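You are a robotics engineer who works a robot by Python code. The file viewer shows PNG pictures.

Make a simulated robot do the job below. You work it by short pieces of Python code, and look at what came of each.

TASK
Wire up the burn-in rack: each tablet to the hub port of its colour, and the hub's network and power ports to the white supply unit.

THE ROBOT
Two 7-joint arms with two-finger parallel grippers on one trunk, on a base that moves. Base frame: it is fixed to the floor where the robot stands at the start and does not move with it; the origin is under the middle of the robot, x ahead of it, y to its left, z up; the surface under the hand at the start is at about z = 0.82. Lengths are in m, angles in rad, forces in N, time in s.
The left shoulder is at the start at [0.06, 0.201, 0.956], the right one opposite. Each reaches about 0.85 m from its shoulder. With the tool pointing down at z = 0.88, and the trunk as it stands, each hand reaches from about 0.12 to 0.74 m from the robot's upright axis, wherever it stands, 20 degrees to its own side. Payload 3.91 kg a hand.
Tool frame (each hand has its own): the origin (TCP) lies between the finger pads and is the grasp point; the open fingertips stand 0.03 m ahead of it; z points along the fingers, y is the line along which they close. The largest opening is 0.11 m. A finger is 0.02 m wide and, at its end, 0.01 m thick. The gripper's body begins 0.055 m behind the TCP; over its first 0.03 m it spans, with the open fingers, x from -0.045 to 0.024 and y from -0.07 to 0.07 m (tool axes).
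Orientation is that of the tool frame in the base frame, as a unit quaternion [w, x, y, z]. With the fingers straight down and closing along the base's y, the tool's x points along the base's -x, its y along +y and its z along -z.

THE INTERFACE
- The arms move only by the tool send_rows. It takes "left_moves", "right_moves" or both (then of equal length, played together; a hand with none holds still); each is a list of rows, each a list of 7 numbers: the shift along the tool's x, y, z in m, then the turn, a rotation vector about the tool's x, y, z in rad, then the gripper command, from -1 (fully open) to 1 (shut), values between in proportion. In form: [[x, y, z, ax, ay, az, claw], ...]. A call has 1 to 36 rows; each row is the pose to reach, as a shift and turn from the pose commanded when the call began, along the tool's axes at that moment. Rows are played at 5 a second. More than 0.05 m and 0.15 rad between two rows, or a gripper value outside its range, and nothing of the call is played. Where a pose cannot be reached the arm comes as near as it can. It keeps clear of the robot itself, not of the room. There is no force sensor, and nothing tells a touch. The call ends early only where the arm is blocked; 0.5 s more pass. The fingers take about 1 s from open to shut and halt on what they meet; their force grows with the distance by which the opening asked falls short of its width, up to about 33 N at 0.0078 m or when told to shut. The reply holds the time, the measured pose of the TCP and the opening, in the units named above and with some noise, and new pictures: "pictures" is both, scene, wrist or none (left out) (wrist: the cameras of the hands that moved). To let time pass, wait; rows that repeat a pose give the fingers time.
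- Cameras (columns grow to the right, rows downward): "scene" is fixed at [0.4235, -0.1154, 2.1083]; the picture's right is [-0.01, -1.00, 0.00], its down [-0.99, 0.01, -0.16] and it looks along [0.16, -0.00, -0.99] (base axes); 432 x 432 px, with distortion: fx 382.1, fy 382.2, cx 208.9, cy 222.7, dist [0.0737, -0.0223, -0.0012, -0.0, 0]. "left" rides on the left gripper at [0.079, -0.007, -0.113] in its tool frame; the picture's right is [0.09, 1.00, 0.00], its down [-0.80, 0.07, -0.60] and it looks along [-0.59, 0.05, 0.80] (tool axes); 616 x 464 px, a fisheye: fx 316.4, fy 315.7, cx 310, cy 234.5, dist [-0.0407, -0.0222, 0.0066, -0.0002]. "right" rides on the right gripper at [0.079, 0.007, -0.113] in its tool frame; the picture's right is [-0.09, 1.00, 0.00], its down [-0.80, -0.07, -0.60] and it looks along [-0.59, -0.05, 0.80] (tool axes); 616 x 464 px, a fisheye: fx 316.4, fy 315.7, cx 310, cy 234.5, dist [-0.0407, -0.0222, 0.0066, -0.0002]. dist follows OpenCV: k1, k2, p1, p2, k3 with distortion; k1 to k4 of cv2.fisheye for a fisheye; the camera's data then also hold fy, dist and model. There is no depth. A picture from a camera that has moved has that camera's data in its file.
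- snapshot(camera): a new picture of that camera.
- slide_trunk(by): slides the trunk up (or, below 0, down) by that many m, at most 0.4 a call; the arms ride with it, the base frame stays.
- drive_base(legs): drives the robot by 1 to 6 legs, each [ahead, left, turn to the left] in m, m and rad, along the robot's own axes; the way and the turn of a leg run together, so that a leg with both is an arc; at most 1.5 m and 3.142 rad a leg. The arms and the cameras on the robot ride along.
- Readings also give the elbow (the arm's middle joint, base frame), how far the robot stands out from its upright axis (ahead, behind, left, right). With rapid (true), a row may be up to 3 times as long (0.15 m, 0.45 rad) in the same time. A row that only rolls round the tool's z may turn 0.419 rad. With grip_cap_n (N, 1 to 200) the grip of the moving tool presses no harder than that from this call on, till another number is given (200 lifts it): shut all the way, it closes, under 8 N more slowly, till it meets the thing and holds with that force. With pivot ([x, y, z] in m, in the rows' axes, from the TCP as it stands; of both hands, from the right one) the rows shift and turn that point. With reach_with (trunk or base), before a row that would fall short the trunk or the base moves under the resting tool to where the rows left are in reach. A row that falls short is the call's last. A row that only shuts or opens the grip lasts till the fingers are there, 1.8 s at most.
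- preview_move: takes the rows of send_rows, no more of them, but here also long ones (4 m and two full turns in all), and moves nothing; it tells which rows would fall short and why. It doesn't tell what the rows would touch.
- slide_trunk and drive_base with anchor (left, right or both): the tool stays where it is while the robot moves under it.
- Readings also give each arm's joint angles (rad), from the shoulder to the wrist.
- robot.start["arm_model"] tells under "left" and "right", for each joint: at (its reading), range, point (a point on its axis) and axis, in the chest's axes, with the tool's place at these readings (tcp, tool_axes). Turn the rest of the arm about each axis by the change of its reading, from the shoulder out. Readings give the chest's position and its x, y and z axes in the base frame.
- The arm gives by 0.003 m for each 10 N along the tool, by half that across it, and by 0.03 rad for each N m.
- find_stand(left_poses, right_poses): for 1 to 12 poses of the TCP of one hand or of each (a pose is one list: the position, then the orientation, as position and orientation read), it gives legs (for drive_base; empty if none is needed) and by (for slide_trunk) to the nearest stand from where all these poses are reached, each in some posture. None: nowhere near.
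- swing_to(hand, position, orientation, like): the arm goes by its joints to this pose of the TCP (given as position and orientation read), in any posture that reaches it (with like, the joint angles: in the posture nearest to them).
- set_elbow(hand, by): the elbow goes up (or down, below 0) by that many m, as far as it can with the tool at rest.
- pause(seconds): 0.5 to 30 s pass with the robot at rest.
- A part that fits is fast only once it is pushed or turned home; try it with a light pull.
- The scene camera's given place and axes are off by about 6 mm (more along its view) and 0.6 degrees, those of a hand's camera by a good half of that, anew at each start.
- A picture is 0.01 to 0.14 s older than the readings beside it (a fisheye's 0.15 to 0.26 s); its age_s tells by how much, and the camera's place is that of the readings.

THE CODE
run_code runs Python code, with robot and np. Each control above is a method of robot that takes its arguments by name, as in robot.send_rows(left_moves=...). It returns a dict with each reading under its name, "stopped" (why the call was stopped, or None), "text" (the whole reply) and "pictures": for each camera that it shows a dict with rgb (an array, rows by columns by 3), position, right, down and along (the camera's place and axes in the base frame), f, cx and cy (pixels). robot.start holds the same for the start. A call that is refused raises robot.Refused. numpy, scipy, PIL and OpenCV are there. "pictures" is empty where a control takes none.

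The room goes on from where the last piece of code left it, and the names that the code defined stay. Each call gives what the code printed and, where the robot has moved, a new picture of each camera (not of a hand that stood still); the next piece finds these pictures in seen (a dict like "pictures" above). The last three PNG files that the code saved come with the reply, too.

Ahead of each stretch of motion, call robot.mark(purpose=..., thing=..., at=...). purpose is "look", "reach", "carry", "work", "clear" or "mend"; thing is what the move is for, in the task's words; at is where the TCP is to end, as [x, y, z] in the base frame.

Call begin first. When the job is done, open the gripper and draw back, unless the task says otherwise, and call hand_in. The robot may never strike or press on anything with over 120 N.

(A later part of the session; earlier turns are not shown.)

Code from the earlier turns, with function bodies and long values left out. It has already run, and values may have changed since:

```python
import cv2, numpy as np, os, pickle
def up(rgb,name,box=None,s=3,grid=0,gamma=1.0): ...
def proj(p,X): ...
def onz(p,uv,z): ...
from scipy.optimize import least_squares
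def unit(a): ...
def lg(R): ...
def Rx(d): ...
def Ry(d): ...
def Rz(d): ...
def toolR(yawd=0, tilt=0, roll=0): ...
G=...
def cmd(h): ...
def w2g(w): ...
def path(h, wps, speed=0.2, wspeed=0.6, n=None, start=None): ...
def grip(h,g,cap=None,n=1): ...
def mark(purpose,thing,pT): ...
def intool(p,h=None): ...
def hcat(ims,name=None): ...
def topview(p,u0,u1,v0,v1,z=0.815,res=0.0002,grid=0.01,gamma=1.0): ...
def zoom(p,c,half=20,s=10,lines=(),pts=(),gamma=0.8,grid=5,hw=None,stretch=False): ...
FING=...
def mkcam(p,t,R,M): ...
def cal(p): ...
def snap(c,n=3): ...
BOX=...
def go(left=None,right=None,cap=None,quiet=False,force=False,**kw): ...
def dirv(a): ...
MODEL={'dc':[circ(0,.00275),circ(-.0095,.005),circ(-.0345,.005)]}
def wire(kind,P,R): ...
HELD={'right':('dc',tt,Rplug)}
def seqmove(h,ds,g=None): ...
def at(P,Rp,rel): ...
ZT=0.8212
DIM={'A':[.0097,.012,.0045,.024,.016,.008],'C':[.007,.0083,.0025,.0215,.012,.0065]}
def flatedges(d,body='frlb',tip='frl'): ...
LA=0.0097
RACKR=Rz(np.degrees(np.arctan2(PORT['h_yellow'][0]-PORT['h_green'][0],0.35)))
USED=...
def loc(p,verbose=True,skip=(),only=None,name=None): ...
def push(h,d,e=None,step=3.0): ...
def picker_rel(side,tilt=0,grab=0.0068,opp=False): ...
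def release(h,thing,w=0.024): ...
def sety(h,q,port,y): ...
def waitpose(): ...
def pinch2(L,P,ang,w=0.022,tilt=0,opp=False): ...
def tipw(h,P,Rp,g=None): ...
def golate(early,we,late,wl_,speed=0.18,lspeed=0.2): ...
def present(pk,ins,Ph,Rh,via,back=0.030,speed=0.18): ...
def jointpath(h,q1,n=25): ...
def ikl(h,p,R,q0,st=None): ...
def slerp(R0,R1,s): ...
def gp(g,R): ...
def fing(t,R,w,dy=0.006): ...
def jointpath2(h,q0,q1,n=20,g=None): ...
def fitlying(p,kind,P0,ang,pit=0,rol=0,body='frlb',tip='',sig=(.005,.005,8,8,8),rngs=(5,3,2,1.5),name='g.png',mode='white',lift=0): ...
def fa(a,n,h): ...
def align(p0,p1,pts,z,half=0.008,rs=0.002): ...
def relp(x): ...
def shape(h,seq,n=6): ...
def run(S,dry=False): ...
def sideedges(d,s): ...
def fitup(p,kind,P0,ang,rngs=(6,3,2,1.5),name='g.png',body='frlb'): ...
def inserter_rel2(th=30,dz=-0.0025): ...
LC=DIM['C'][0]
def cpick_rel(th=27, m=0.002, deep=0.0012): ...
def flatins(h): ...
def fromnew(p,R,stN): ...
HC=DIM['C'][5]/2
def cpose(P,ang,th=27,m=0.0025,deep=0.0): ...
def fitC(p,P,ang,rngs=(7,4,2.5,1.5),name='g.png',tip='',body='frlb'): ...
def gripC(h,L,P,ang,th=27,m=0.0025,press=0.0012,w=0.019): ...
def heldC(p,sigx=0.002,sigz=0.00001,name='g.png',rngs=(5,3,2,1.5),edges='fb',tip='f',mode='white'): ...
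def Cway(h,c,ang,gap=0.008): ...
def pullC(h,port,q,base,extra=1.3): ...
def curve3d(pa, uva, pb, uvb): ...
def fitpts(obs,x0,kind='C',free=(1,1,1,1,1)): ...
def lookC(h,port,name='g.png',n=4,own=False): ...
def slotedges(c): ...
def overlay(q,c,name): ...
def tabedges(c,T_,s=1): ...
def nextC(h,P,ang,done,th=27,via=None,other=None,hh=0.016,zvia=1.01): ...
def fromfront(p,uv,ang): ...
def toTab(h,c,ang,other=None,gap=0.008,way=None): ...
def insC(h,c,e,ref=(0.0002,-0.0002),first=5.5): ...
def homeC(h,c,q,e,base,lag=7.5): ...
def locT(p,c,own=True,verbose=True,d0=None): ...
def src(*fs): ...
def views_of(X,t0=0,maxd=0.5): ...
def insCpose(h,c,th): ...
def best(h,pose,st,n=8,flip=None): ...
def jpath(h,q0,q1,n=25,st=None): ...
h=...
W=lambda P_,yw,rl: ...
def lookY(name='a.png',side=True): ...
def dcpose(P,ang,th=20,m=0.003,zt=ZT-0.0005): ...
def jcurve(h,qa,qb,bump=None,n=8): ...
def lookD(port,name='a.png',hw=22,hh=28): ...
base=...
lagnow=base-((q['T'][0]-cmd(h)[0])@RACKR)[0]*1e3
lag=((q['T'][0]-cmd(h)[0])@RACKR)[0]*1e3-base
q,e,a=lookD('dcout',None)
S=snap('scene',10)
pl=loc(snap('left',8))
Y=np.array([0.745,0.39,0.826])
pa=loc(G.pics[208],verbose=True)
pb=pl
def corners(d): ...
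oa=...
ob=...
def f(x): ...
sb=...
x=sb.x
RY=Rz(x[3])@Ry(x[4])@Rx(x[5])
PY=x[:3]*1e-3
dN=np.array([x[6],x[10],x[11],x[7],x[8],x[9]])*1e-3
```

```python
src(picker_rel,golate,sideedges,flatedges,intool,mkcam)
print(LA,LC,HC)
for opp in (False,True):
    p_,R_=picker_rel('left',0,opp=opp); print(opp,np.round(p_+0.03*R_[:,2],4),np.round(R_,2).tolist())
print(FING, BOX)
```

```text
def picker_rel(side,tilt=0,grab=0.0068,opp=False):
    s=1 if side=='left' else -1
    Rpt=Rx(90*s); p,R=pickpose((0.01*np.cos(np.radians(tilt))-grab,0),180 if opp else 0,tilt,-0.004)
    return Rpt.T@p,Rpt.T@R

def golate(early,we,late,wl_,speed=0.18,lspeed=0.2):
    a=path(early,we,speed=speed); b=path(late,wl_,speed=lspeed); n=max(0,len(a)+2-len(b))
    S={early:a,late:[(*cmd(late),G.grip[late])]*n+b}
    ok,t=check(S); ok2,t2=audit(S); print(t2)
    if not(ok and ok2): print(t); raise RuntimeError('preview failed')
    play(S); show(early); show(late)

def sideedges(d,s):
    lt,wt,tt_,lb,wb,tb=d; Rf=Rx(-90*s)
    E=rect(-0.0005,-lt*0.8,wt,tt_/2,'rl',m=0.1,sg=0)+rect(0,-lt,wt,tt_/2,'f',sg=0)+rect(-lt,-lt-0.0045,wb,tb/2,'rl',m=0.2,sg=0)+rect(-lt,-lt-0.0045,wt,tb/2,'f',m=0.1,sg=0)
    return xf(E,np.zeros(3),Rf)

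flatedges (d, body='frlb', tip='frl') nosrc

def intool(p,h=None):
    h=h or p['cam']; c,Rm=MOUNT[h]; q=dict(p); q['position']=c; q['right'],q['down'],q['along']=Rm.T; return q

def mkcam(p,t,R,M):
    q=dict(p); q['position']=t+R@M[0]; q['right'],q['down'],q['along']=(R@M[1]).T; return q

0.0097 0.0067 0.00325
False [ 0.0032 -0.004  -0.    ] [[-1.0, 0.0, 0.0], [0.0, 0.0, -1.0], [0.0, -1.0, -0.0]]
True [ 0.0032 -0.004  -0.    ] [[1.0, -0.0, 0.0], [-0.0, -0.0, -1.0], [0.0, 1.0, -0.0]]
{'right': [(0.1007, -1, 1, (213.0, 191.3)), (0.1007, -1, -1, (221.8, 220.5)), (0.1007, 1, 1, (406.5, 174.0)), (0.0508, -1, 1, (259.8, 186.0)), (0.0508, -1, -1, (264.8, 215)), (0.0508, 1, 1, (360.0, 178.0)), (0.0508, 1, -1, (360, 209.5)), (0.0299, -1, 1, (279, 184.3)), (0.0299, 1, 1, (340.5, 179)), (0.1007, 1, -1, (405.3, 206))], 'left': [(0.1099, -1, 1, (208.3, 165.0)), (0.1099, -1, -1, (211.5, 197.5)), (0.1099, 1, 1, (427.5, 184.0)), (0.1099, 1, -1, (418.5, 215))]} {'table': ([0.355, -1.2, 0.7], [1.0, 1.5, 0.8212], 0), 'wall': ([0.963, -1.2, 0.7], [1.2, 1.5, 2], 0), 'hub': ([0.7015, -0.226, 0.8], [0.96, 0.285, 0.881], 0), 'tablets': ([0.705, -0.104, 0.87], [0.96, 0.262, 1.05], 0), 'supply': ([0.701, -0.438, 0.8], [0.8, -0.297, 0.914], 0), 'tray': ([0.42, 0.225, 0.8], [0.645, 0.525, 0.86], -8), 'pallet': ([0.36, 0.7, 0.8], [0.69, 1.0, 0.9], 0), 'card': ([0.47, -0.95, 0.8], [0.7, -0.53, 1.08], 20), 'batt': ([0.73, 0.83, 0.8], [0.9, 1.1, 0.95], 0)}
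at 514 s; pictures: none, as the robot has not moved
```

```python
DIM['N']=[0.0104,0.0078,0.0115,0.0221,0.0100,0.0138]
def mkmodel(d):
    lt,wt,tt_,lb,wb,tb=d; ring=lambda x,w,t:np.array([[x,-t/2,-w/2],[x,t/2,-w/2],[x,t/2,w/2],[x,-t/2,w/2],[x,-t/2,-w/2]])
    A=[ring(0,wt,tt_),ring(-lt,wt,tt_)]; B=[ring(-lt,wb,tb),ring(-lt-lb,wb,tb)]
    return A+[np.array([A[0][i],A[1][i]]) for i in range(4)]+B+[np.array([B[0][i],B[1][i]]) for i in range(4)]
MODEL['N']=mkmodel(DIM['N']); LN=DIM['N'][0]
def showpath(h,seq,step=2,q0=None):
    qq=np.array(G.r[h+'_joint angles']) if q0 is None else q0
    for i,s in enumerate(seq):
        qq,ee,mg,el=ikl(h,s[0],s[1],qq)
        if i%step==0 or i==len(seq)-1: print(np.round(s[0],3),np.round(qq,2),np.round(ee,4),round(mg,2),np.round(el,2))
    return qq
Rp=Rz(-152)@Rx(108); pY,RYt=at(PY,Rp,picker_rel('left',0,grab=0.008)); pY=pY-0.001*RYt[:,2]; print(pY,np.round(RYt,2))
pl0,Rl0=cmd('left'); print(np.degrees(lg(Rl0.T@RYt)))
wl=[(np.array([0.63,0.41,1.01]),slerp(Rl0,RYt,0.55)),(pY-0.075*RYt[:,2],slerp(Rl0,RYt,0.95)),(pY-0.02*RYt[:,2],RYt,w2g(0.022))]
sl_=path('left',wl,wspeed=0.68); qY=showpath('left',sl_); print(len(sl_))
p0,R0=cmd('right'); pW,RW=np.array([0.46,-0.23,1.08]),toolR(45,50)
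wr=[(p0-0.04*R0[:,2],R0),(np.array([0.58,-0.36,1.0]),slerp(R0,RW,0.35)),(pW,RW,w2g(0.04))]
sr_=path('right',wr,n=len(sl_)); showpath('right',sr_); run({'left':sl_,'right':sr_},dry=True)
```

```text
[0.6928 0.3918 0.8556] [[ 0.88  0.45  0.15]
 [ 0.47 -0.84 -0.27]
 [ 0.    0.31 -0.95]]
[  2.7452  53.9654 158.0637]
[0.533 0.343 1.069] [-0.    0.39 -0.81  1.85 -2.19 -1.35  2.09] 0.0 0.66 [0.3  0.35 1.41]
[0.549 0.358 1.064] [ 0.06  0.48 -0.77  1.71 -2.22 -1.44  1.92] 0.0 0.57 [0.33 0.35 1.39]
[0.568 0.374 1.056] [ 0.12  0.57 -0.72  1.56 -2.27 -1.51  1.72] 0.0 0.5 [0.36 0.36 1.37]
[0.585 0.388 1.046] [ 0.17  0.64 -0.67  1.41 -2.33 -1.56  1.53] 0.0 0.45 [0.38 0.37 1.36]
[0.601 0.399 1.035] [ 0.2   0.71 -0.64  1.29 -2.4  -1.58  1.33] 0.0 0.43 [0.39 0.37 1.34]
[0.616 0.407 1.023] [ 0.21  0.76 -0.6   1.2  -2.46 -1.57  1.13] 0.0 0.4 [0.4  0.37 1.33]
[0.63 0.41 1.01] [ 0.21  0.8  -0.57  1.14 -2.53 -1.53  0.92] 0.0 0.33 [0.41 0.37 1.32]
[0.643 0.411 0.997] [ 0.19  0.82 -0.55  1.11 -2.6  -1.46  0.71] 0.0001 0.26 [0.42 0.36 1.31]
[0.655 0.412 0.983] [ 0.18  0.84 -0.52  1.12 -2.66 -1.37  0.5 ] 0.0001 0.2 [0.42 0.36 1.31]
[0.667 0.412 0.964] [ 0.17  0.85 -0.49  1.14 -2.71 -1.24  0.28] 0.0001 0.15 [0.42 0.36 1.31]
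[0.678 0.412 0.938] [ 0.18  0.87 -0.44  1.18 -2.75 -1.09  0.04] 0.0001 0.12 [0.43 0.36 1.3 ]
[0.688 0.401 0.888] [ 0.21  0.94 -0.38  1.22 -2.75 -0.9  -0.16] 0.0 0.11 [0.44 0.36 1.28]
[0.69  0.397 0.875] [ 0.22  0.96 -0.37  1.23 -2.75 -0.86 -0.19] 0.0 0.11 [0.45 0.36 1.28]
24
[ 0.677 -0.399  0.882] [ 0.76  0.85  0.42  1.42 -0.83  0.57  0.02] 0.0001 1.21 [ 0.36 -0.4   1.26]
[ 0.667 -0.399  0.909] [ 0.78  0.78  0.45  1.46 -0.8   0.6   0.01] 0.0 1.19 [ 0.34 -0.4   1.28]
[ 0.65  -0.396  0.936] [ 0.86  0.7   0.53  1.55 -0.75  0.59 -0.09] 0.0001 1.11 [ 0.32 -0.41  1.3 ]
[ 0.627 -0.387  0.96 ] [ 0.98  0.61  0.64  1.65 -0.69  0.56 -0.21] 0.0001 1.0 [ 0.28 -0.41  1.32]
[ 0.602 -0.374  0.982] [ 1.12  0.53  0.76  1.76 -0.61  0.53 -0.34] 0.0002 0.89 [ 0.25 -0.41  1.33]
[ 0.579 -0.36   1.001] [ 1.28  0.48  0.91  1.85 -0.51  0.51 -0.49] 0.0 0.8 [ 0.22 -0.4   1.35]
[ 0.558 -0.344  1.017] [ 1.47  0.45  1.1   1.93 -0.41  0.51 -0.66] 0.0 0.72 [ 0.19 -0.4   1.35]
[ 0.538 -0.327  1.033] [ 1.67  0.44  1.3   2.01 -0.32  0.52 -0.8 ] 0.0002 0.58 [ 0.16 -0.4   1.35]
[ 0.518 -0.306  1.047] [ 1.86  0.46  1.5   2.08 -0.27  0.54 -0.91] 0.0001 0.39 [ 0.13 -0.4   1.35]
[ 0.498 -0.283  1.06 ] [ 2.01  0.51  1.67  2.15 -0.24  0.57 -0.98] 0.0001 0.24 [ 0.1  -0.4   1.34]
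[ 0.479 -0.258  1.071] [ 2.11  0.57  1.81  2.22 -0.24  0.59 -1.03] 0.0 0.15 [ 0.08 -0.41  1.33]
[ 0.463 -0.234  1.079] [ 2.16  0.63  1.91  2.28 -0.24  0.6  -1.05] 0.0 0.09 [ 0.06 -0.41  1.31]
[ 0.46 -0.23  1.08] [ 2.16  0.64  1.92  2.3  -0.24  0.6  -1.06] 0.0001 0.09 [ 0.06 -0.41  1.31]
24 rows: every row is in reach  left {'finger-tray': (np.float64(17.5), 23), 'finger-table': (np.float64(18.4), 23)} right {'finger-supply': (np.float64(4.5), 0)}
at 514 s; pictures: scene
```

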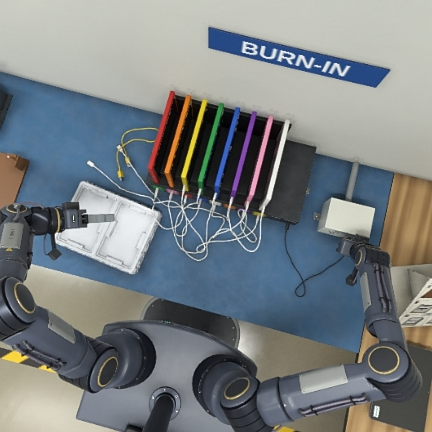

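```python
def Rhang(az):
    x=np.array([0,0,-1.]); z=-dirv(az); return np.c_[x,np.cross(z,x),z]
pW,RW=np.array([0.52,-0.23,1.08]),Rhang(90)@toolR(0,40); print(np.round(RW,2),np.degrees(np.linalg.norm(lg(R0.T@RW))))
wr=[(p0-0.04*R0[:,2],R0),(np.array([0.60,-0.36,1.0]),slerp(R0,RW,0.35)),(pW,RW,w2g(0.04))]
sr_=path('right',wr,n=len(sl_)); qW=showpath('right',sr_,3); run({'left':sl_,'right':sr_},dry=True)
for az in (50,70,110,130):
    print(az,np.round(ikl('right',np.array([0.52,-0.12,1.02]),Rhang(az)@toolR(0,40),qW)[0],2))
```

```text
[[ 0.    1.    0.  ]
 [ 0.64 -0.    0.77]
 [ 0.77  0.   -0.64]] 109.33150982320218
[ 0.675 -0.399  0.886] [ 0.76  0.84  0.42  1.43 -0.82  0.57  0.02] 0.0002 1.22 [ 0.36 -0.4   1.27]
[ 0.648 -0.396  0.943] [ 0.8   0.7   0.49  1.47 -0.69  0.75  0.05] 0.0 1.19 [ 0.33 -0.4   1.3 ]
[ 0.62  -0.378  0.978] [ 0.8   0.63  0.51  1.46 -0.53  0.95  0.19] 0.0 1.06 [ 0.31 -0.39  1.32]
[ 0.597 -0.357  1.004] [ 0.79  0.58  0.51  1.45 -0.39  1.11  0.34] 0.0 0.89 [ 0.3  -0.38  1.34]
[ 0.576 -0.334  1.027] [ 0.8   0.54  0.51  1.46 -0.24  1.24  0.51] 0.0 0.77 [ 0.3  -0.38  1.34]
[ 0.556 -0.307  1.048] [ 0.82  0.5   0.51  1.5  -0.09  1.32  0.69] 0.0 0.69 [ 0.28 -0.37  1.35]
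[ 0.539 -0.277  1.065] [0.84 0.45 0.51 1.57 0.07 1.34 0.87] 0.0 0.66 [ 0.27 -0.37  1.36]
[ 0.524 -0.243  1.077] [0.87 0.4  0.51 1.68 0.25 1.32 1.03] 0.0 0.69 [ 0.26 -0.36  1.37]
[ 0.52 -0.23  1.08] [0.88 0.38 0.51 1.72 0.31 1.29 1.08] 0.0001 0.71 [ 0.26 -0.36  1.38]
24 rows: every row is in reach  left {'finger-tray': (np.float64(17.5), 23), 'finger-table': (np.float64(18.4), 23)} right {'finger-supply': (np.float64(6.3), 0)}
50 [0.93 0.35 0.78 2.33 1.06 0.24 0.93]
70 [0.79 0.4  0.59 2.14 0.59 0.59 1.13]
110 [0.62 0.63 0.56 1.76 0.13 1.17 1.1 ]
130 [ 0.53  0.76  0.59  1.6  -0.04  1.42  1.02]
at 514 s; pictures: scene
```

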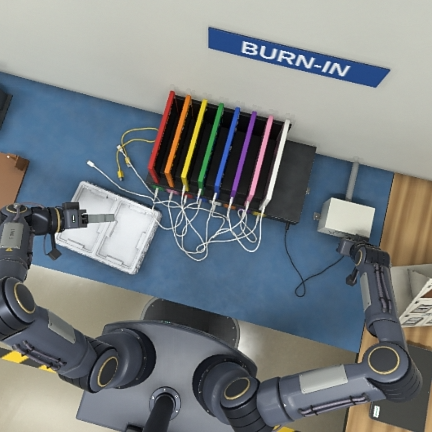

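```python
USED.add('dcout')
release('right','power plug in DC OUT',0.024)
mark('reach','free plug of the yellow network cable',pY)
sl_=path('left',wl,wspeed=0.68); sr_=path('right',wr,n=len(sl_))
run({'left':sl_,'right':sr_})
L=snap('left',6)
zoom(L,proj(L,PY-0.012*RY[:,0])[0],50,7,hw=50,lines=wire('N',PY,RY),grid=10).save('a.png')
```

```text
left {'finger-tray': (np.float64(17.5), 23), 'finger-table': (np.float64(18.4), 23)} right {'finger-supply': (np.float64(6.3), 0)}
left t=520.7 p [0.6913 0.3948 0.8738] err mm [ 1.4 -2.4 -0.8] deg [-0.03 -0.06 -0.19] w 0.0223 elb [0.46 0.32 1.27] q [ 0.07  1.01 -0.64  1.25 -2.46 -0.92 -0.35]
right t=520.7 p [ 0.5189 -0.2309  1.0806] err mm [-1.1 -0.9  0.6] deg [-0.31  0.3   0.06] w 0.0398 elb [ 0.25 -0.36  1.38] q [0.86 0.36 0.49 1.73 0.32 1.3  1.07]
at 521 s; pictures: scene, right, left, a.png
```

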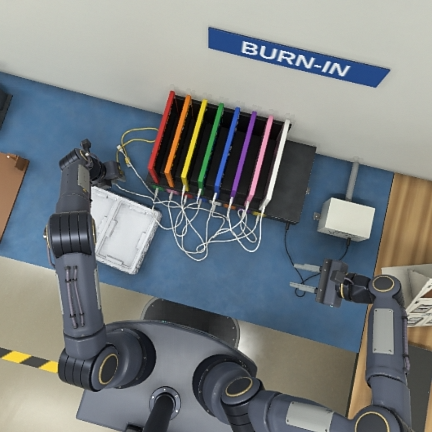

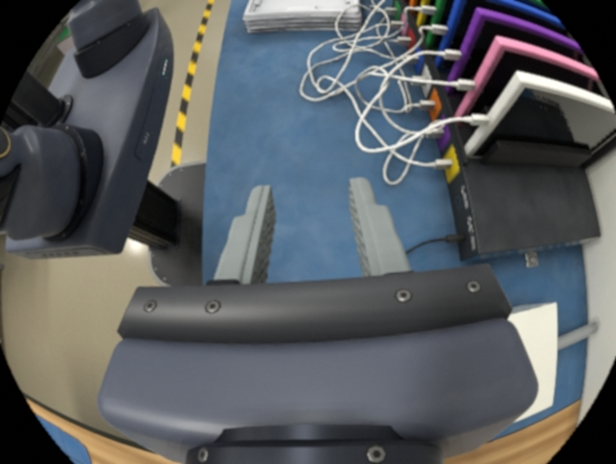

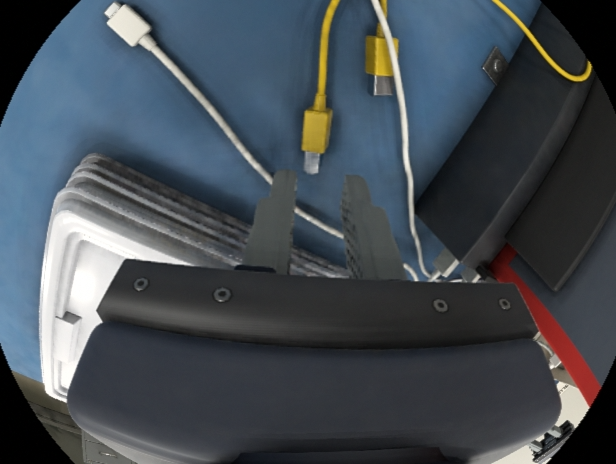

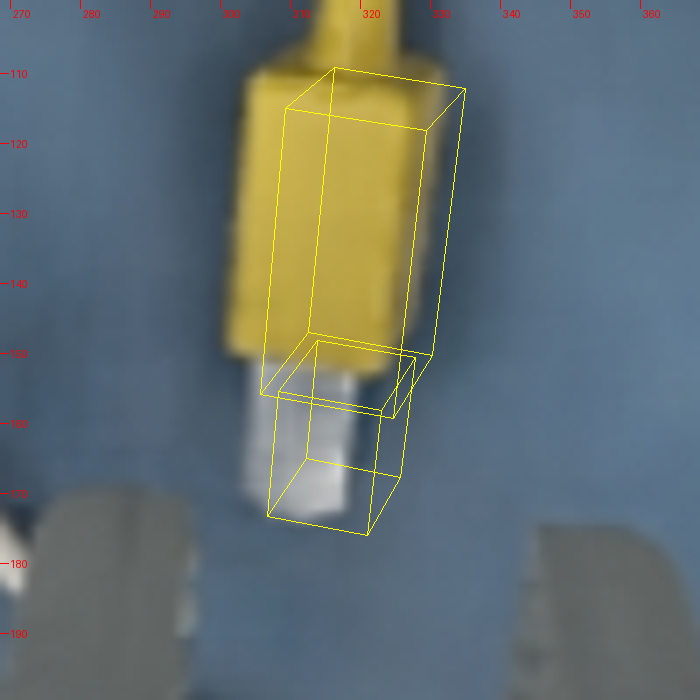

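```python
oc={'B':(324.2,153.1),'C':(300.8,149.8),'B2':(327.4,112.1),'C2':(303.9,110.6),'A2':(332.4,109.2),'b':(317.9,173.0),'c':(303.2,171.0)}
def f(x):
    R=Rz(x[3])@Ry(x[4])@Rx(x[5]); d=[x[6],x[10],x[11],x[7],x[8],x[9]]; C=corners(np.array(d)*1e-3); r=[]
    for j,(p_,o) in enumerate(((L,oc),(pa,oa),(pb,ob))):
        off=np.zeros(3) if j==0 else x[12:15]*1e-3+(x[15:18]*1e-3 if j==2 else 0)
        for k,uv in o.items(): r+=list((proj(p_,R@np.array(C[k])+x[:3]*1e-3+off)[0]-uv)/(0.6 if j==0 else 0.8))
    low=min((R@np.array([xx,y*x[8]/2,z*x[9]/2])+x[:3])[2] for xx in(-x[6],-x[6]-x[7]) for y in(-1,1) for z in(-1,1))
    return np.r_[r,(x[10]-11.7)/0.5,(x[11]-8)/0.5,x[12:15]/2,x[15:18]/0.7,(low-821.0)/1.5]
s=least_squares(f,np.r_[sb.x,np.zeros(6)]); x=s.x; print(np.round(x,1),np.sqrt(np.mean(s.fun**2)))
RY=Rz(x[3])@Ry(x[4])@Rx(x[5]); PY=x[:3]*1e-3
DIM['N']=list(np.array([x[6],x[11],x[10],x[7],x[9],x[8]])*1e-3); MODEL['N']=mkmodel(DIM['N']); LN=DIM['N'][0]
Rp=Rz(x[3])@Rx(108); pY,RYt=at(PY,Rp,picker_rel('left',0,grab=0.009)); pY=pY-0.001*RYt[:,2]
def fingerends(p,R,w): return [np.array([[sx*0.01,sy*(w/2+t),0.03] for sx,t in((-1,0),(1,0),(1,0.01),(-1,0.01),(-1,0))])@R.T+p for sy in(-1,1)]
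FE=fingerends(pY,RYt,0.015); print([np.round(x_[:,2].min(),4) for x_ in FE])
zoom(L,proj(L,PY-0.004*RY[:,0])[0],62,6,hw=60,lines=wire('N',PY,RY)+[(x_,(0,255,0)) for x_ in FE],grid=10).save('a.png')
```

```text
[ 699.   387.8  829.8 -151.8   -0.7  -58.5   11.7   21.3   13.2   11.4   11.5    7.8   -0.6   -2.1   -0.    -0.    -0.5    0. ] 0.9636166738309413
[np.float64(0.8215), np.float64(0.8292)]
at 521 s; pictures: a.png
```

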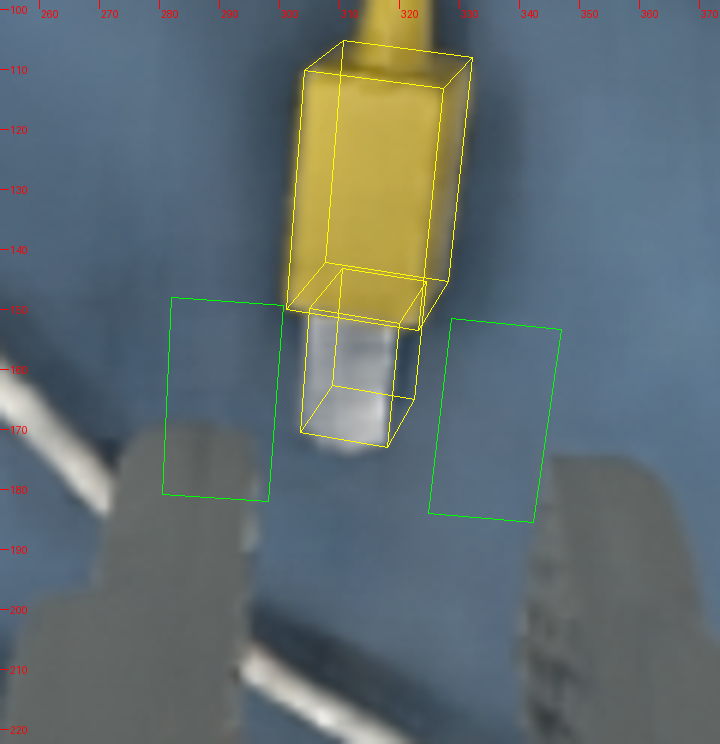

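```python
h='left'; err=L['T'][0]-L['cmd'][0]; pc=pY-0.7*err
go(left=[(pc-0.009*RYt[:,2],RYt,w2g(0.016)),(pc,RYt)],speed=0.04,quiet=True)
p1=snap(h,4); print(p1['T'][0]-pY,p1['w'])
zoom(p1,proj(p1,PY-0.008*RY[:,0])[0],45,7,hw=45,lines=wire('N',PY,RY),grid=10).save('a.png')
```

```text
[-0.0006 -0.0005 -0.0001] 0.0163
at 522 s; pictures: scene, left, a.png
```

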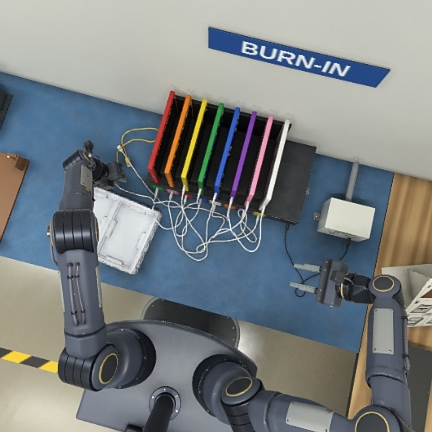

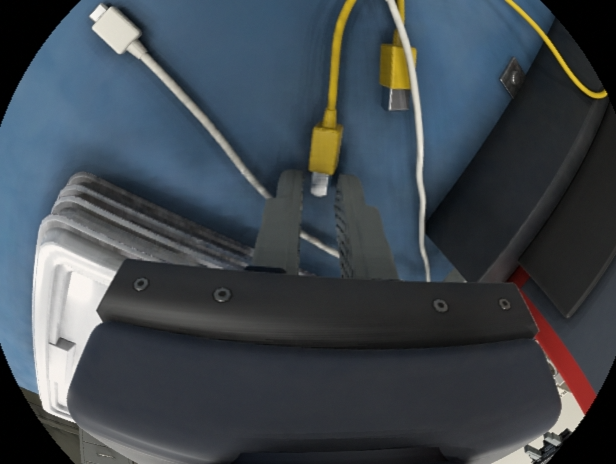

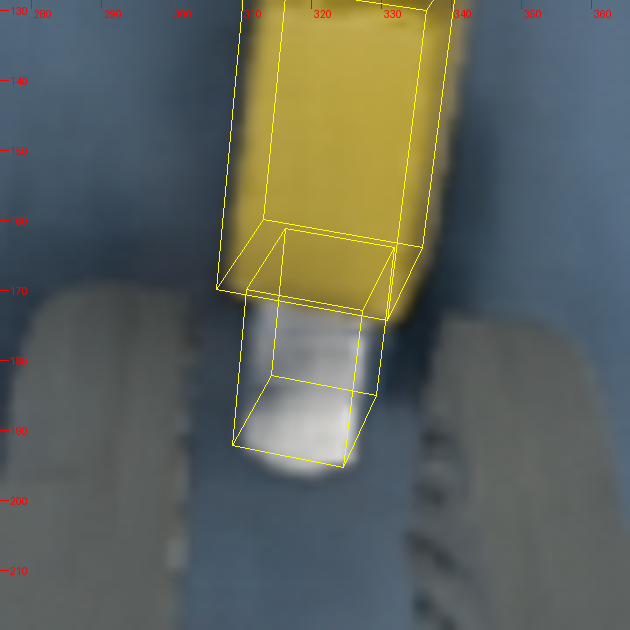

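```python
grip(h,1.0)
p=snap(h,5); print(p['w']); t_,R_=p1['T']
HELD[h]=('N',R_.T@(PY-t_)*[1,0,1],RYt.T@Rp); qi=intool(p)
zoom(qi,proj(qi,HELD[h][1]-0.014*HELD[h][2][:,0])[0],48,7,hw=36,lines=wire(*HELD[h]),grid=10).save('a.png'); print(HELD[h])
```

```text
left t=523.0 p [0.693 0.394 0.856] err mm [-1.1 -1.8  0.3] deg [0.15 0.09 0.1 ] w 0.0069 elb [0.47 0.32 1.26] q [ 0.09  1.05 -0.63  1.22 -2.45 -0.9  -0.35]
0.0069
('N', array([ 0.0017, -0.    ,  0.0269]), array([[-1.,  0., -0.],
       [-0.,  0., -1.],
       [-0., -1., -0.]]))
at 523 s; pictures: scene, left, a.png
```

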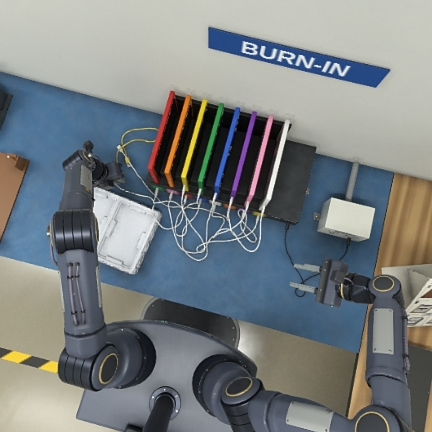

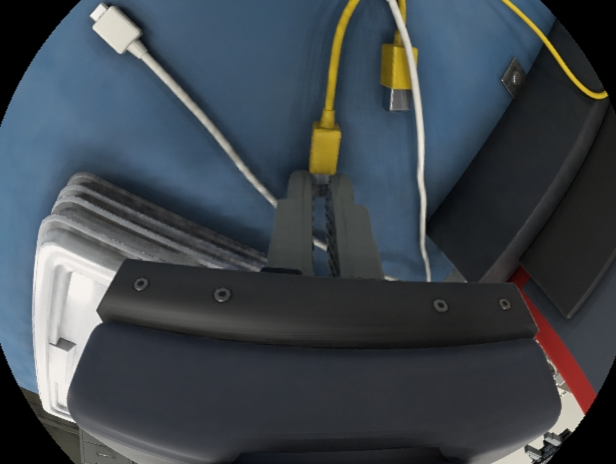

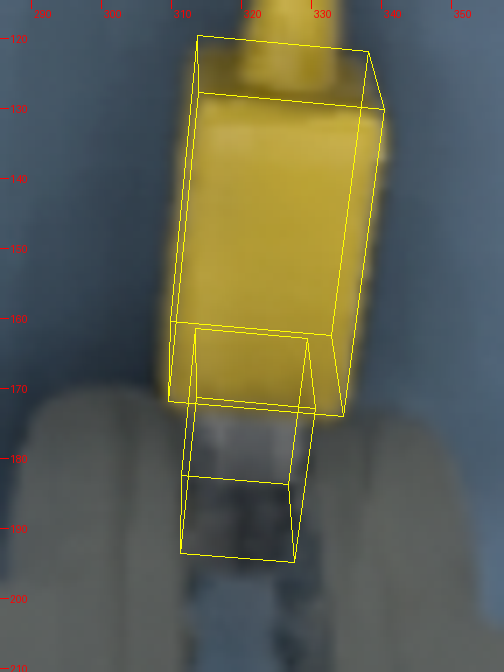

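```python
p0,R0=cmd(h); qq=np.array(G.r['left_joint angles'])
def toolAP(az,pit,rol):
    z=np.array([np.cos(np.radians(pit))*np.cos(np.radians(az)),np.cos(np.radians(pit))*np.sin(np.radians(az)),np.sin(np.radians(pit))])
    x=-np.cross(np.cross(z,[0,0,1.]),z); x=unit(x)   # camera below
    R=np.c_[x,np.cross(z,x),z]; return R@Rz(rol)
for r_ in range(-180,180,30): print(r_,round(np.degrees(np.linalg.norm(lg(R0.T@toolAP(-20,-70,r_))))),end='; ')
print(np.round(toolAP(-60,0,-90),2), np.round(toolAP(-60,0,90),2))
```

```text
-180 52; -150 81; -120 111; -90 141; -60 170; -30 160; 0 130; 30 100; 60 71; 90 42; 120 17; 150 24; [[-0.87  0.    0.5 ]
 [-0.5   0.   -0.87]
 [-0.   -1.    0.  ]] [[ 0.87  0.    0.5 ]
 [ 0.5   0.   -0.87]
 [-0.    1.    0.  ]]
at 523 s; pictures: none, as the robot has not moved
```

```python
wl=[(p0+[0.004,0.008,0.07],R0),(np.array([0.705,0.42,1.06]),toolAP(-15,-58,103)),(np.array([0.705,0.42,1.23]),toolAP(-15,-35,55)),(np.array([0.70,0.41,1.45]),toolAP(-22,-8,0))]
sl_=shape(h,path(h,wl,speed=0.2,wspeed=0.68),2); qH=showpath(h,sl_); print(len(sl_)); run({h:sl_},dry=True)
print(np.round(ikl(h,np.array([0.51,-0.07,1.55]),toolAP(-55,5,0),qH)[0],2))
```

```text
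[0.694 0.396 0.862] [ 0.1   1.05 -0.63  1.21 -2.45 -0.92 -0.35] 0.0002 0.41 [0.47 0.32 1.26]
[0.698 0.403 0.917] [ 0.05  0.96 -0.68  1.21 -2.49 -1.01 -0.29] 0.0001 0.38 [0.45 0.32 1.29]
[0.701 0.411 0.979] [-0.02  0.81 -0.73  1.3  -2.44 -0.96 -0.15] 0.0001 0.42 [0.42 0.32 1.33]
[0.704 0.418 1.031] [-0.11  0.69 -0.79  1.4  -2.39 -0.84  0.02] 0.0001 0.48 [0.39 0.31 1.37]
[0.705 0.42  1.082] [-0.2   0.58 -0.85  1.45 -2.34 -0.8   0.21] 0.0001 0.52 [0.36 0.3  1.39]
[0.705 0.42  1.131] [-0.23  0.5  -0.88  1.44 -2.27 -0.84  0.4 ] 0.0001 0.59 [0.33 0.31 1.41]
[0.705 0.42  1.18 ] [-0.28  0.42 -0.92  1.45 -2.22 -0.84  0.62] 0.0001 0.64 [0.31 0.31 1.42]
[0.705 0.42  1.231] [-0.36  0.35 -0.96  1.43 -2.19 -0.82  0.86] 0.0001 0.67 [0.29 0.31 1.43]
[0.704 0.419 1.286] [-0.36  0.31 -0.97  1.34 -2.13 -0.92  1.1 ] 0.0 0.74 [0.27 0.32 1.43]
[0.703 0.417 1.343] [-0.36  0.28 -0.97  1.25 -2.05 -1.    1.36] 0.0001 0.81 [0.27 0.32 1.43]
[0.702 0.413 1.402] [-0.38  0.26 -0.97  1.17 -1.98 -1.01  1.62] 0.0001 0.88 [0.26 0.32 1.43]
[0.7   0.41  1.445] [-0.4   0.24 -0.98  1.11 -1.95 -0.99  1.82] 0.0 0.92 [0.25 0.32 1.43]
[0.7  0.41 1.45] [-0.41  0.24 -0.98  1.11 -1.94 -0.98  1.84] 0.0002 0.92 [0.25 0.32 1.43]
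24
24 rows: every row is in reach  left {'finger-table': (np.float64(9.2), 0)}
[-1.17  0.12 -0.31  1.42 -2.78 -0.24  2.61]
at 523 s; pictures: scene
```

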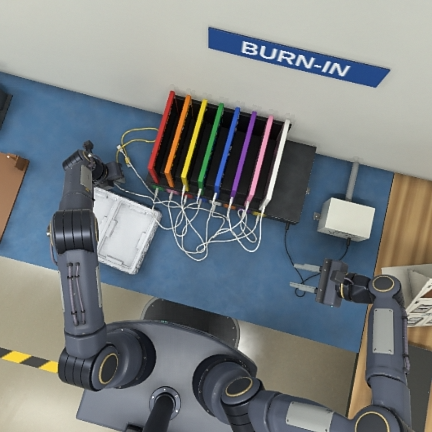

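```python
mark('carry','network cable, lifted clear to take it to the supply unit',wl[-1][0])
run({h:sl_})
S=snap('scene',3); up(S['rgb'],'a.png',(70,90,220,240),6,0,0.9)
```

```text
left {'finger-table': (np.float64(9.2), 0)}
left t=528.7 p [0.699  0.4096 1.449 ] err mm [-1.  -0.4 -1. ] deg [ 0.08 -0.03 -0.2 ] w 0.0069 elb [0.25 0.33 1.43] q [-0.41  0.23 -0.96  1.12 -1.95 -0.97  1.84]
at 529 s; pictures: scene, left, a.png
```

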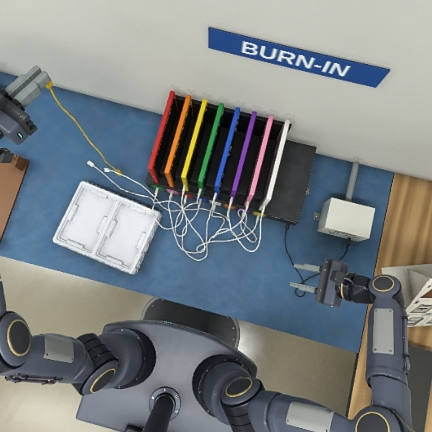

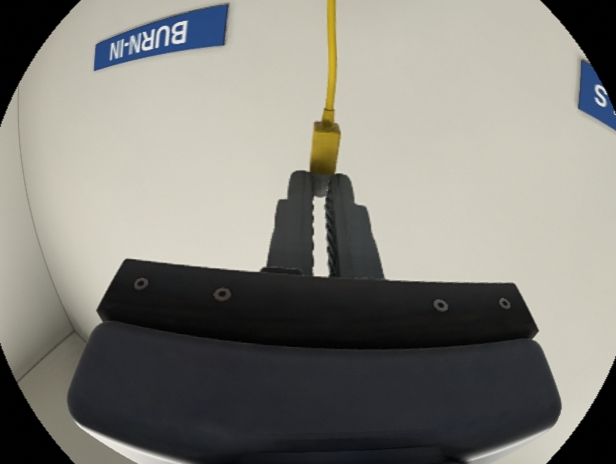

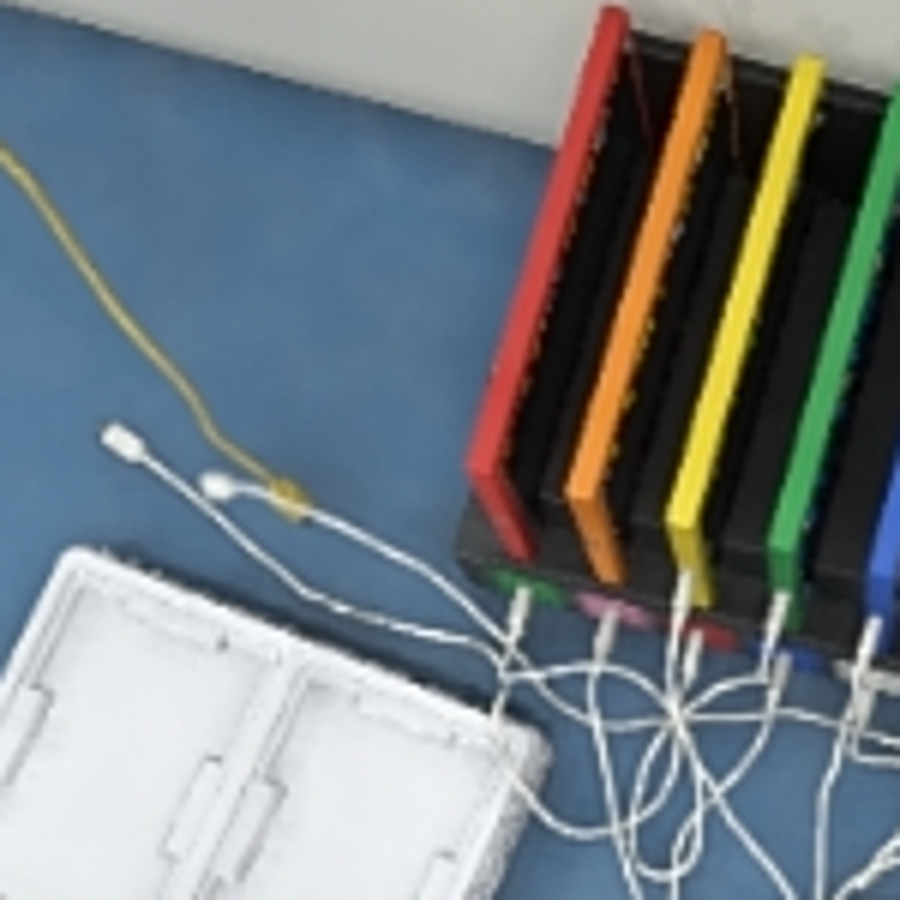

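```python
ims=[]
for i in range(3):
    S=snap('scene',2); ims.append(up(S['rgb'],None,(95,150,145,195),9,0,0.9))
hcat(ims,'a.png')
for z in (0.83,0.86,0.89,0.92): print(z,onz(S,[(118.3,172.7)],z),onz(S,[(105.5,170.3)],z))
print(cmd(h)[0]+cmd(h)[1]@HELD[h][1])
```

```text
0.83 [[0.721  0.3984 0.83  ]] [[0.7179 0.4425 0.83  ]]
0.86 [[0.7143 0.389  0.86  ]] [[0.7112 0.4321 0.86  ]]
0.89 [[0.7076 0.3796 0.89  ]] [[0.7046 0.4217 0.89  ]]
0.92 [[0.7009 0.3703 0.92  ]] [[0.698  0.4113 0.92  ]]
[0.7245 0.4001 1.4445]
at 531 s; pictures: a.png
```

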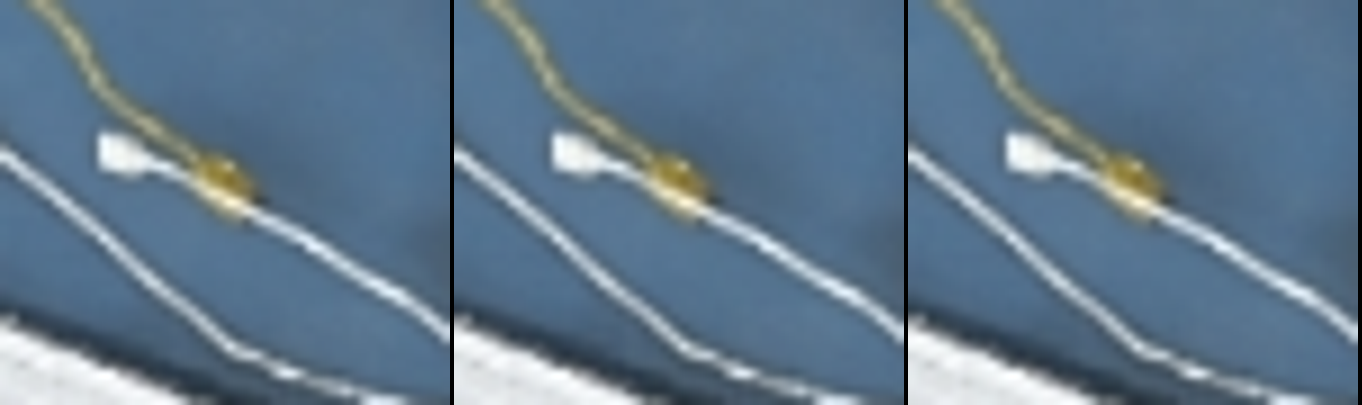

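```python
wl=[(np.array([0.745,0.405,1.48]),toolAP(-18,2,0)),(np.array([0.765,0.395,1.565]),toolAP(-15,16,0))]
sl_=shape(h,path(h,wl,speed=0.12,wspeed=0.68),3); run({h:sl_})
S=snap('scene',2); up(S['rgb'],'a.png',(70,90,220,240),6,0,0.9)
```

```text
left t=533.4 p [0.7639 0.3951 1.5651] err mm [-1.1  0.1  0.1] deg [ 0.16  0.07 -0.01] w 0.0069 elb [0.31 0.31 1.42] q [-0.28  0.41 -0.81  0.82 -1.51 -0.7   1.7 ]
at 534 s; pictures: scene, left, a.png
```

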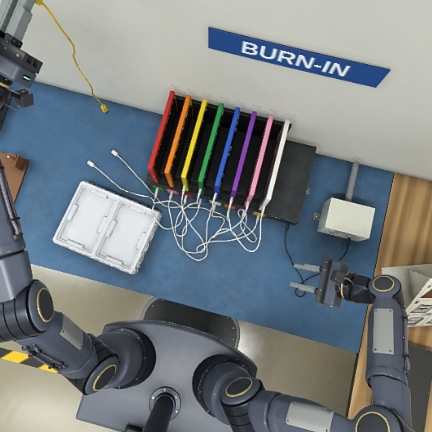

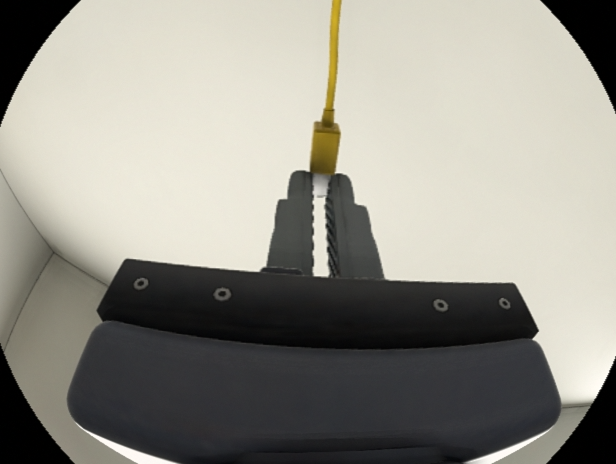

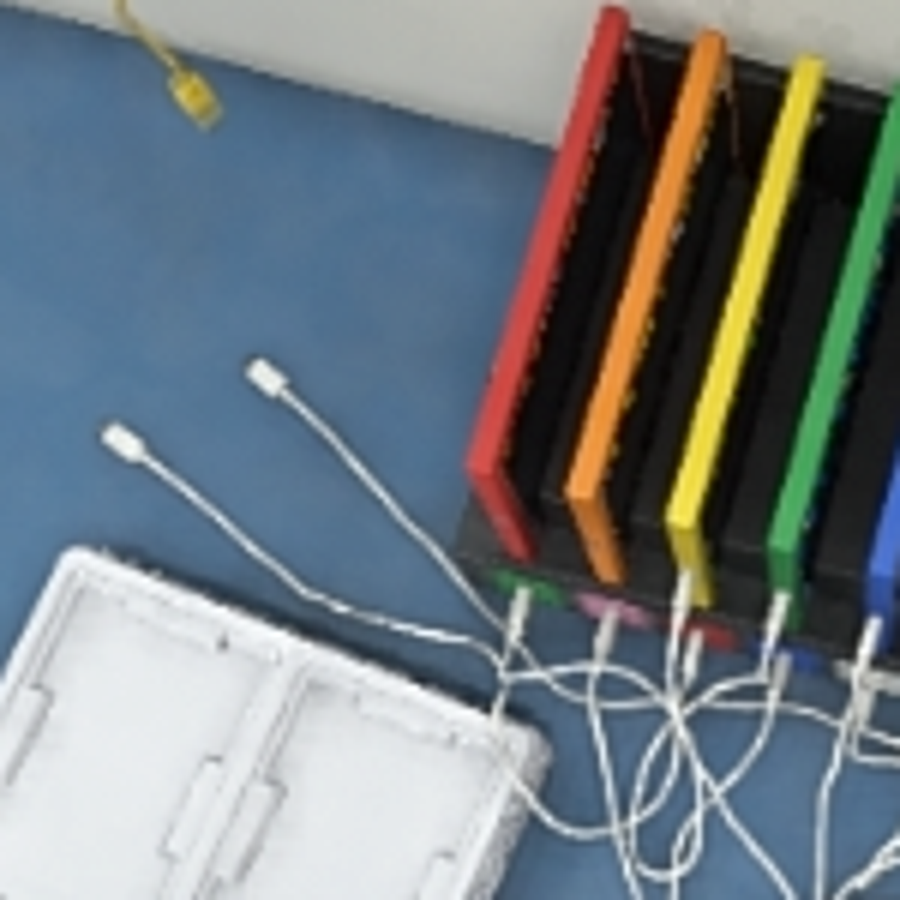

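```python
def yellowblob(rgb,box):
    a=rgb.astype(float); x0,y0,x1,y1=box; s=a[y0:y1,x0:x1]
    y=np.minimum(s[...,0],s[...,1])-s[...,2]; y=np.clip(y-25,0,None)
    import scipy.ndimage as ndi
    g=ndi.gaussian_filter(y,1.6); j,i=np.unravel_index(g.argmax(),g.shape); return i+x0,j+y0,g.max()
trk=[]
for i in range(14):
    r=robot.snapshot(camera='scene'); pic=r['pictures']['scene']; b=yellowblob(pic['rgb'],(60,80,145,230))
    tt_=[v for k,v in r.items() if 'time' in k or k=='t']
    trk.append((tt_,pic['age_s'],b,onz(S,[b[:2]],0.95)[0][:2].round(3)))
for t_ in trk: print(t_)
print(r.keys(), r['text'][:200])
```

```text
([], 0.031, (np.int64(113), np.int64(120), np.float64(65.55917996782992)), array([0.853, 0.425]))
([], 0.051, (np.int64(114), np.int64(121), np.float64(66.23715116556788)), array([0.851, 0.421]))
([], 0.061, (np.int64(114), np.int64(121), np.float64(64.65014019174008)), array([0.851, 0.421]))
([], 0.07, (np.int64(114), np.int64(121), np.float64(61.37539346148387)), array([0.851, 0.421]))
([], 0.07, (np.int64(115), np.int64(122), np.float64(64.01634986525984)), array([0.849, 0.417]))
([], 0.05, (np.int64(115), np.int64(122), np.float64(62.6460966401535)), array([0.849, 0.417]))
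([], 0.077, (np.int64(115), np.int64(123), np.float64(58.85735799984856)), array([0.845, 0.416]))
([], 0.047, (np.int64(116), np.int64(123), np.float64(63.63291916521073)), array([0.846, 0.413]))
([], 0.093, (np.int64(116), np.int64(123), np.float64(64.13484501715953)), array([0.846, 0.413]))
([], 0.036, (np.int64(116), np.int64(123), np.float64(70.70253170306286)), array([0.846, 0.413]))
([], 0.093, (np.int64(116), np.int64(123), np.float64(67.4498544902504)), array([0.846, 0.413]))
([], 0.093, (np.int64(116), np.int64(123), np.float64(67.67693695174971)), array([0.846, 0.413]))
([], 0.093, (np.int64(116), np.int64(123), np.float64(67.63979258366992)), array([0.846, 0.413]))
([], 0.093, (np.int64(116), np.int64(123), np.float64(67.91348750363703)), array([0.846, 0.413]))
dict_keys(['stopped', 'text', 'taken', 'pictures']) taken
at 538 s; pictures: none, as the robot has not moved
```

```python
for i in range(4):
    r=robot.snapshot(camera='scene'); pic=r['pictures']['scene']; b=yellowblob(pic['rgb'],(60,80,145,230)); print(pic['age_s'],b)
up(pic['rgb'],'a.png',(10,0,180,170),5,0,0.9)
tp=cmd(h)[0]+cmd(h)[1]@HELD[h][1]; print(tp)
for z in (0.95,1.0,1.05,1.1): print(z,onz(S,[b[:2]],z))
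print(proj(S,tp))
```

```text
0.093 (np.int64(116), np.int64(123), np.float64(67.1778671708398))
0.093 (np.int64(116), np.int64(123), np.float64(67.58379780350957))
0.093 (np.int64(116), np.int64(123), np.float64(67.7527815289335))
0.093 (np.int64(116), np.int64(123), np.float64(67.32138407545816))
[0.7905 0.3882 1.5708]
0.95 [[0.8462 0.4134 0.95  ]]
1.0 [[0.8284 0.3955 1.    ]]
1.05 [[0.8106 0.3776 1.05  ]]
1.1 [[0.7927 0.3597 1.1   ]]
[[ 18.6389 -14.387 ]]
at 538 s; pictures: a.png
```

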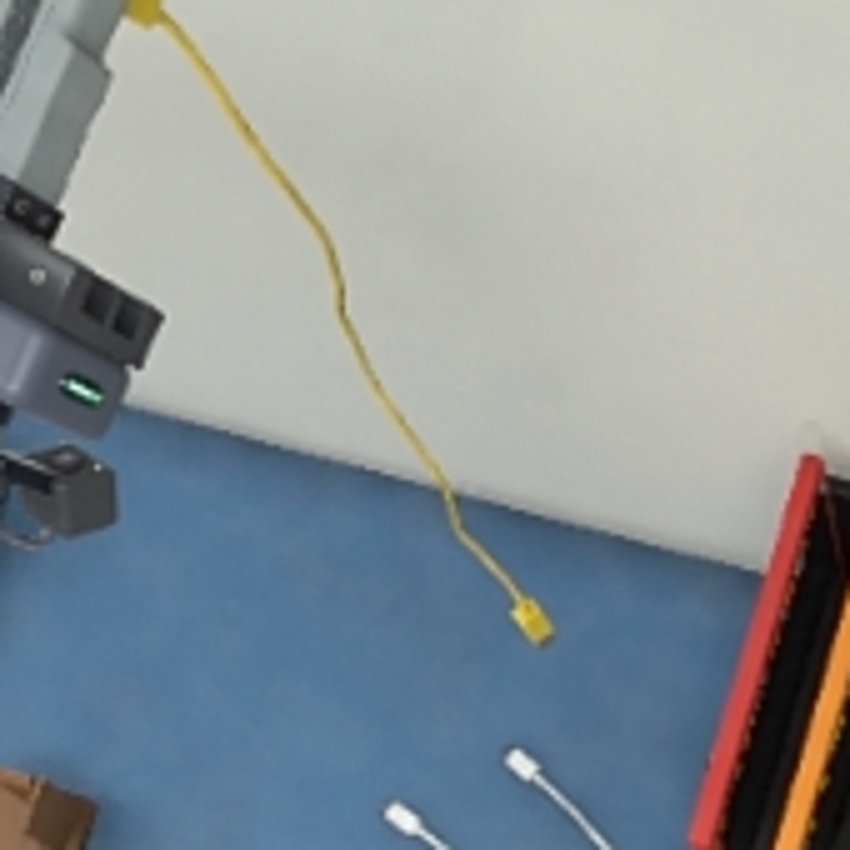

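```python
wl=[(np.array([0.63,0.37,1.595]),toolAP(-22,12,0)),(np.array([0.52,0.20,1.60]),toolAP(-45,10,0)),(np.array([0.50,-0.05,1.585]),toolAP(-70,8,0))]
sl_=shape(h,path(h,wl,speed=0.2,wspeed=0.68),7); qH=showpath(h,sl_,3); print(len(sl_))
if run({h:sl_},dry=True):
    mark('carry','network cable, its hanging plug to the right hand',wl[-1][0]); run({h:sl_})
    Rr1=snap('right',3); Rr2=snap('right',3)
    hcat([up(x['rgb'],None,(200,0,420,290),2,0,0.9) for x in (Rr1,Rr2)],'a.png')
```

```text
[0.763 0.395 1.565] [-0.28  0.41 -0.81  0.82 -1.5  -0.7   1.7 ] 0.0001 0.79 [0.31 0.31 1.42]
[0.727 0.39  1.574] [-0.37  0.3  -0.84  0.92 -1.61 -0.72  1.72] 0.0001 0.89 [0.27 0.32 1.43]
[0.652 0.365 1.588] [-0.63  0.05 -0.84  1.1  -1.95 -0.71  1.84] 0.0001 0.92 [0.19 0.35 1.44]
[0.571 0.294 1.598] [-0.75 -0.2  -0.56  1.27 -2.44 -0.64  2.14] 0.0 0.42 [0.13 0.4  1.41]
[0.525 0.189 1.599] [-0.79 -0.22 -0.35  1.37 -2.52 -0.62  2.26] 0.0 0.34 [0.12 0.4  1.41]
[0.507 0.074 1.594] [-0.9  -0.1  -0.28  1.39 -2.4  -0.57  2.21] 0.0001 0.47 [0.16 0.38 1.42]
[ 0.501 -0.012  1.588] [-0.96  0.05 -0.25  1.34 -2.22 -0.57  2.09] 0.0001 0.64 [0.19 0.34 1.44]
[ 0.5   -0.048  1.585] [-0.96  0.13 -0.23  1.3  -2.15 -0.58  2.05] 0.0002 0.71 [0.2  0.32 1.44]
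[ 0.5   -0.05   1.585] [-0.96  0.13 -0.23  1.29 -2.14 -0.58  2.04] 0.0001 0.72 [0.2  0.32 1.44]
23
23 rows: every row is in reach 
 
left t=543.7 p [ 0.5003 -0.0492  1.5845] err mm [ 0.3  0.8 -0.5] deg [-0.09  0.17 -0.05] w 0.0069 elb [0.2  0.32 1.44] q [-0.92  0.13 -0.18  1.3  -2.16 -0.57  2.06]
at 545 s; pictures: scene, left, a.png
```

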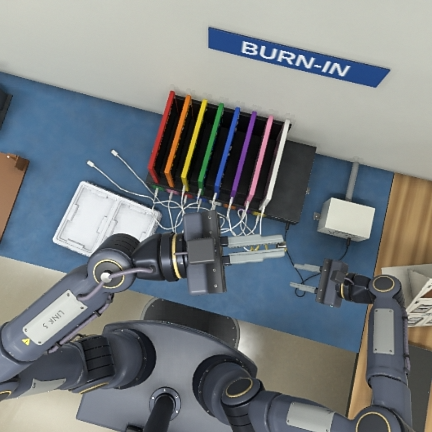

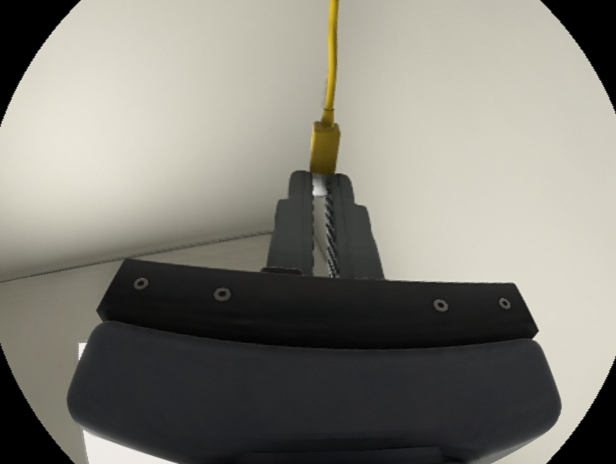

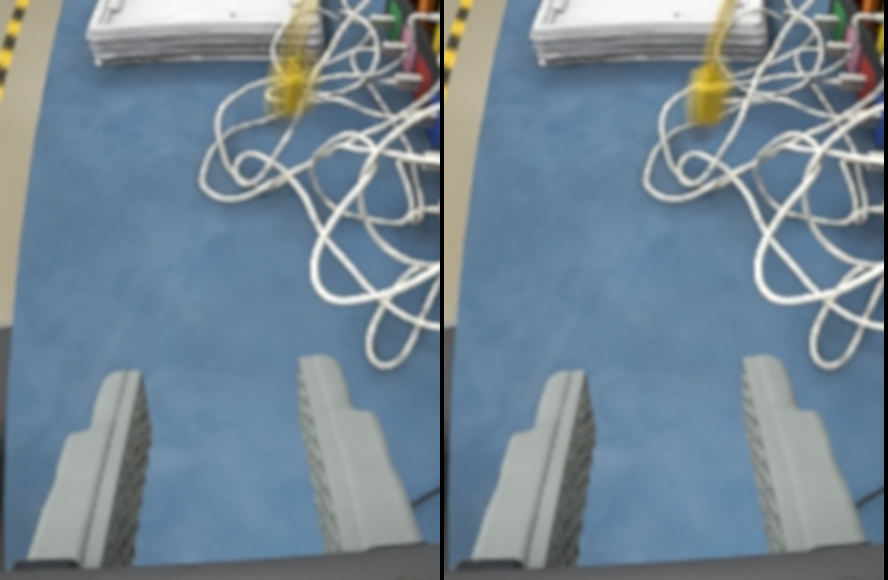

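```python
ims=[]
for i in range(8):
    r=robot.snapshot(camera='right'); pic=r['pictures']['right']; b=yellowblob(pic['rgb'],(290,20,380,100)); print(pic['age_s'],b[:2],end=' | ')
Rr1=snap('right',5); S=snap('scene',5)
hcat([up(Rr1['rgb'],None,(305,10,365,90),8,10,0.9),up(S['rgb'],None,(225,220,295,275),10,10,0.9)],'a.png')
```

```text
0.215 (np.int64(304), np.int64(50)) | 0.215 (np.int64(303), np.int64(50)) | 0.215 (np.int64(303), np.int64(50)) | 0.215 (np.int64(303), np.int64(50)) | 0.215 (np.int64(303), np.int64(50)) | 0.215 (np.int64(303), np.int64(50)) | 0.215 (np.int64(303), np.int64(50)) | 0.215 (np.int64(303), np.int64(50)) |
at 547 s; pictures: a.png
```

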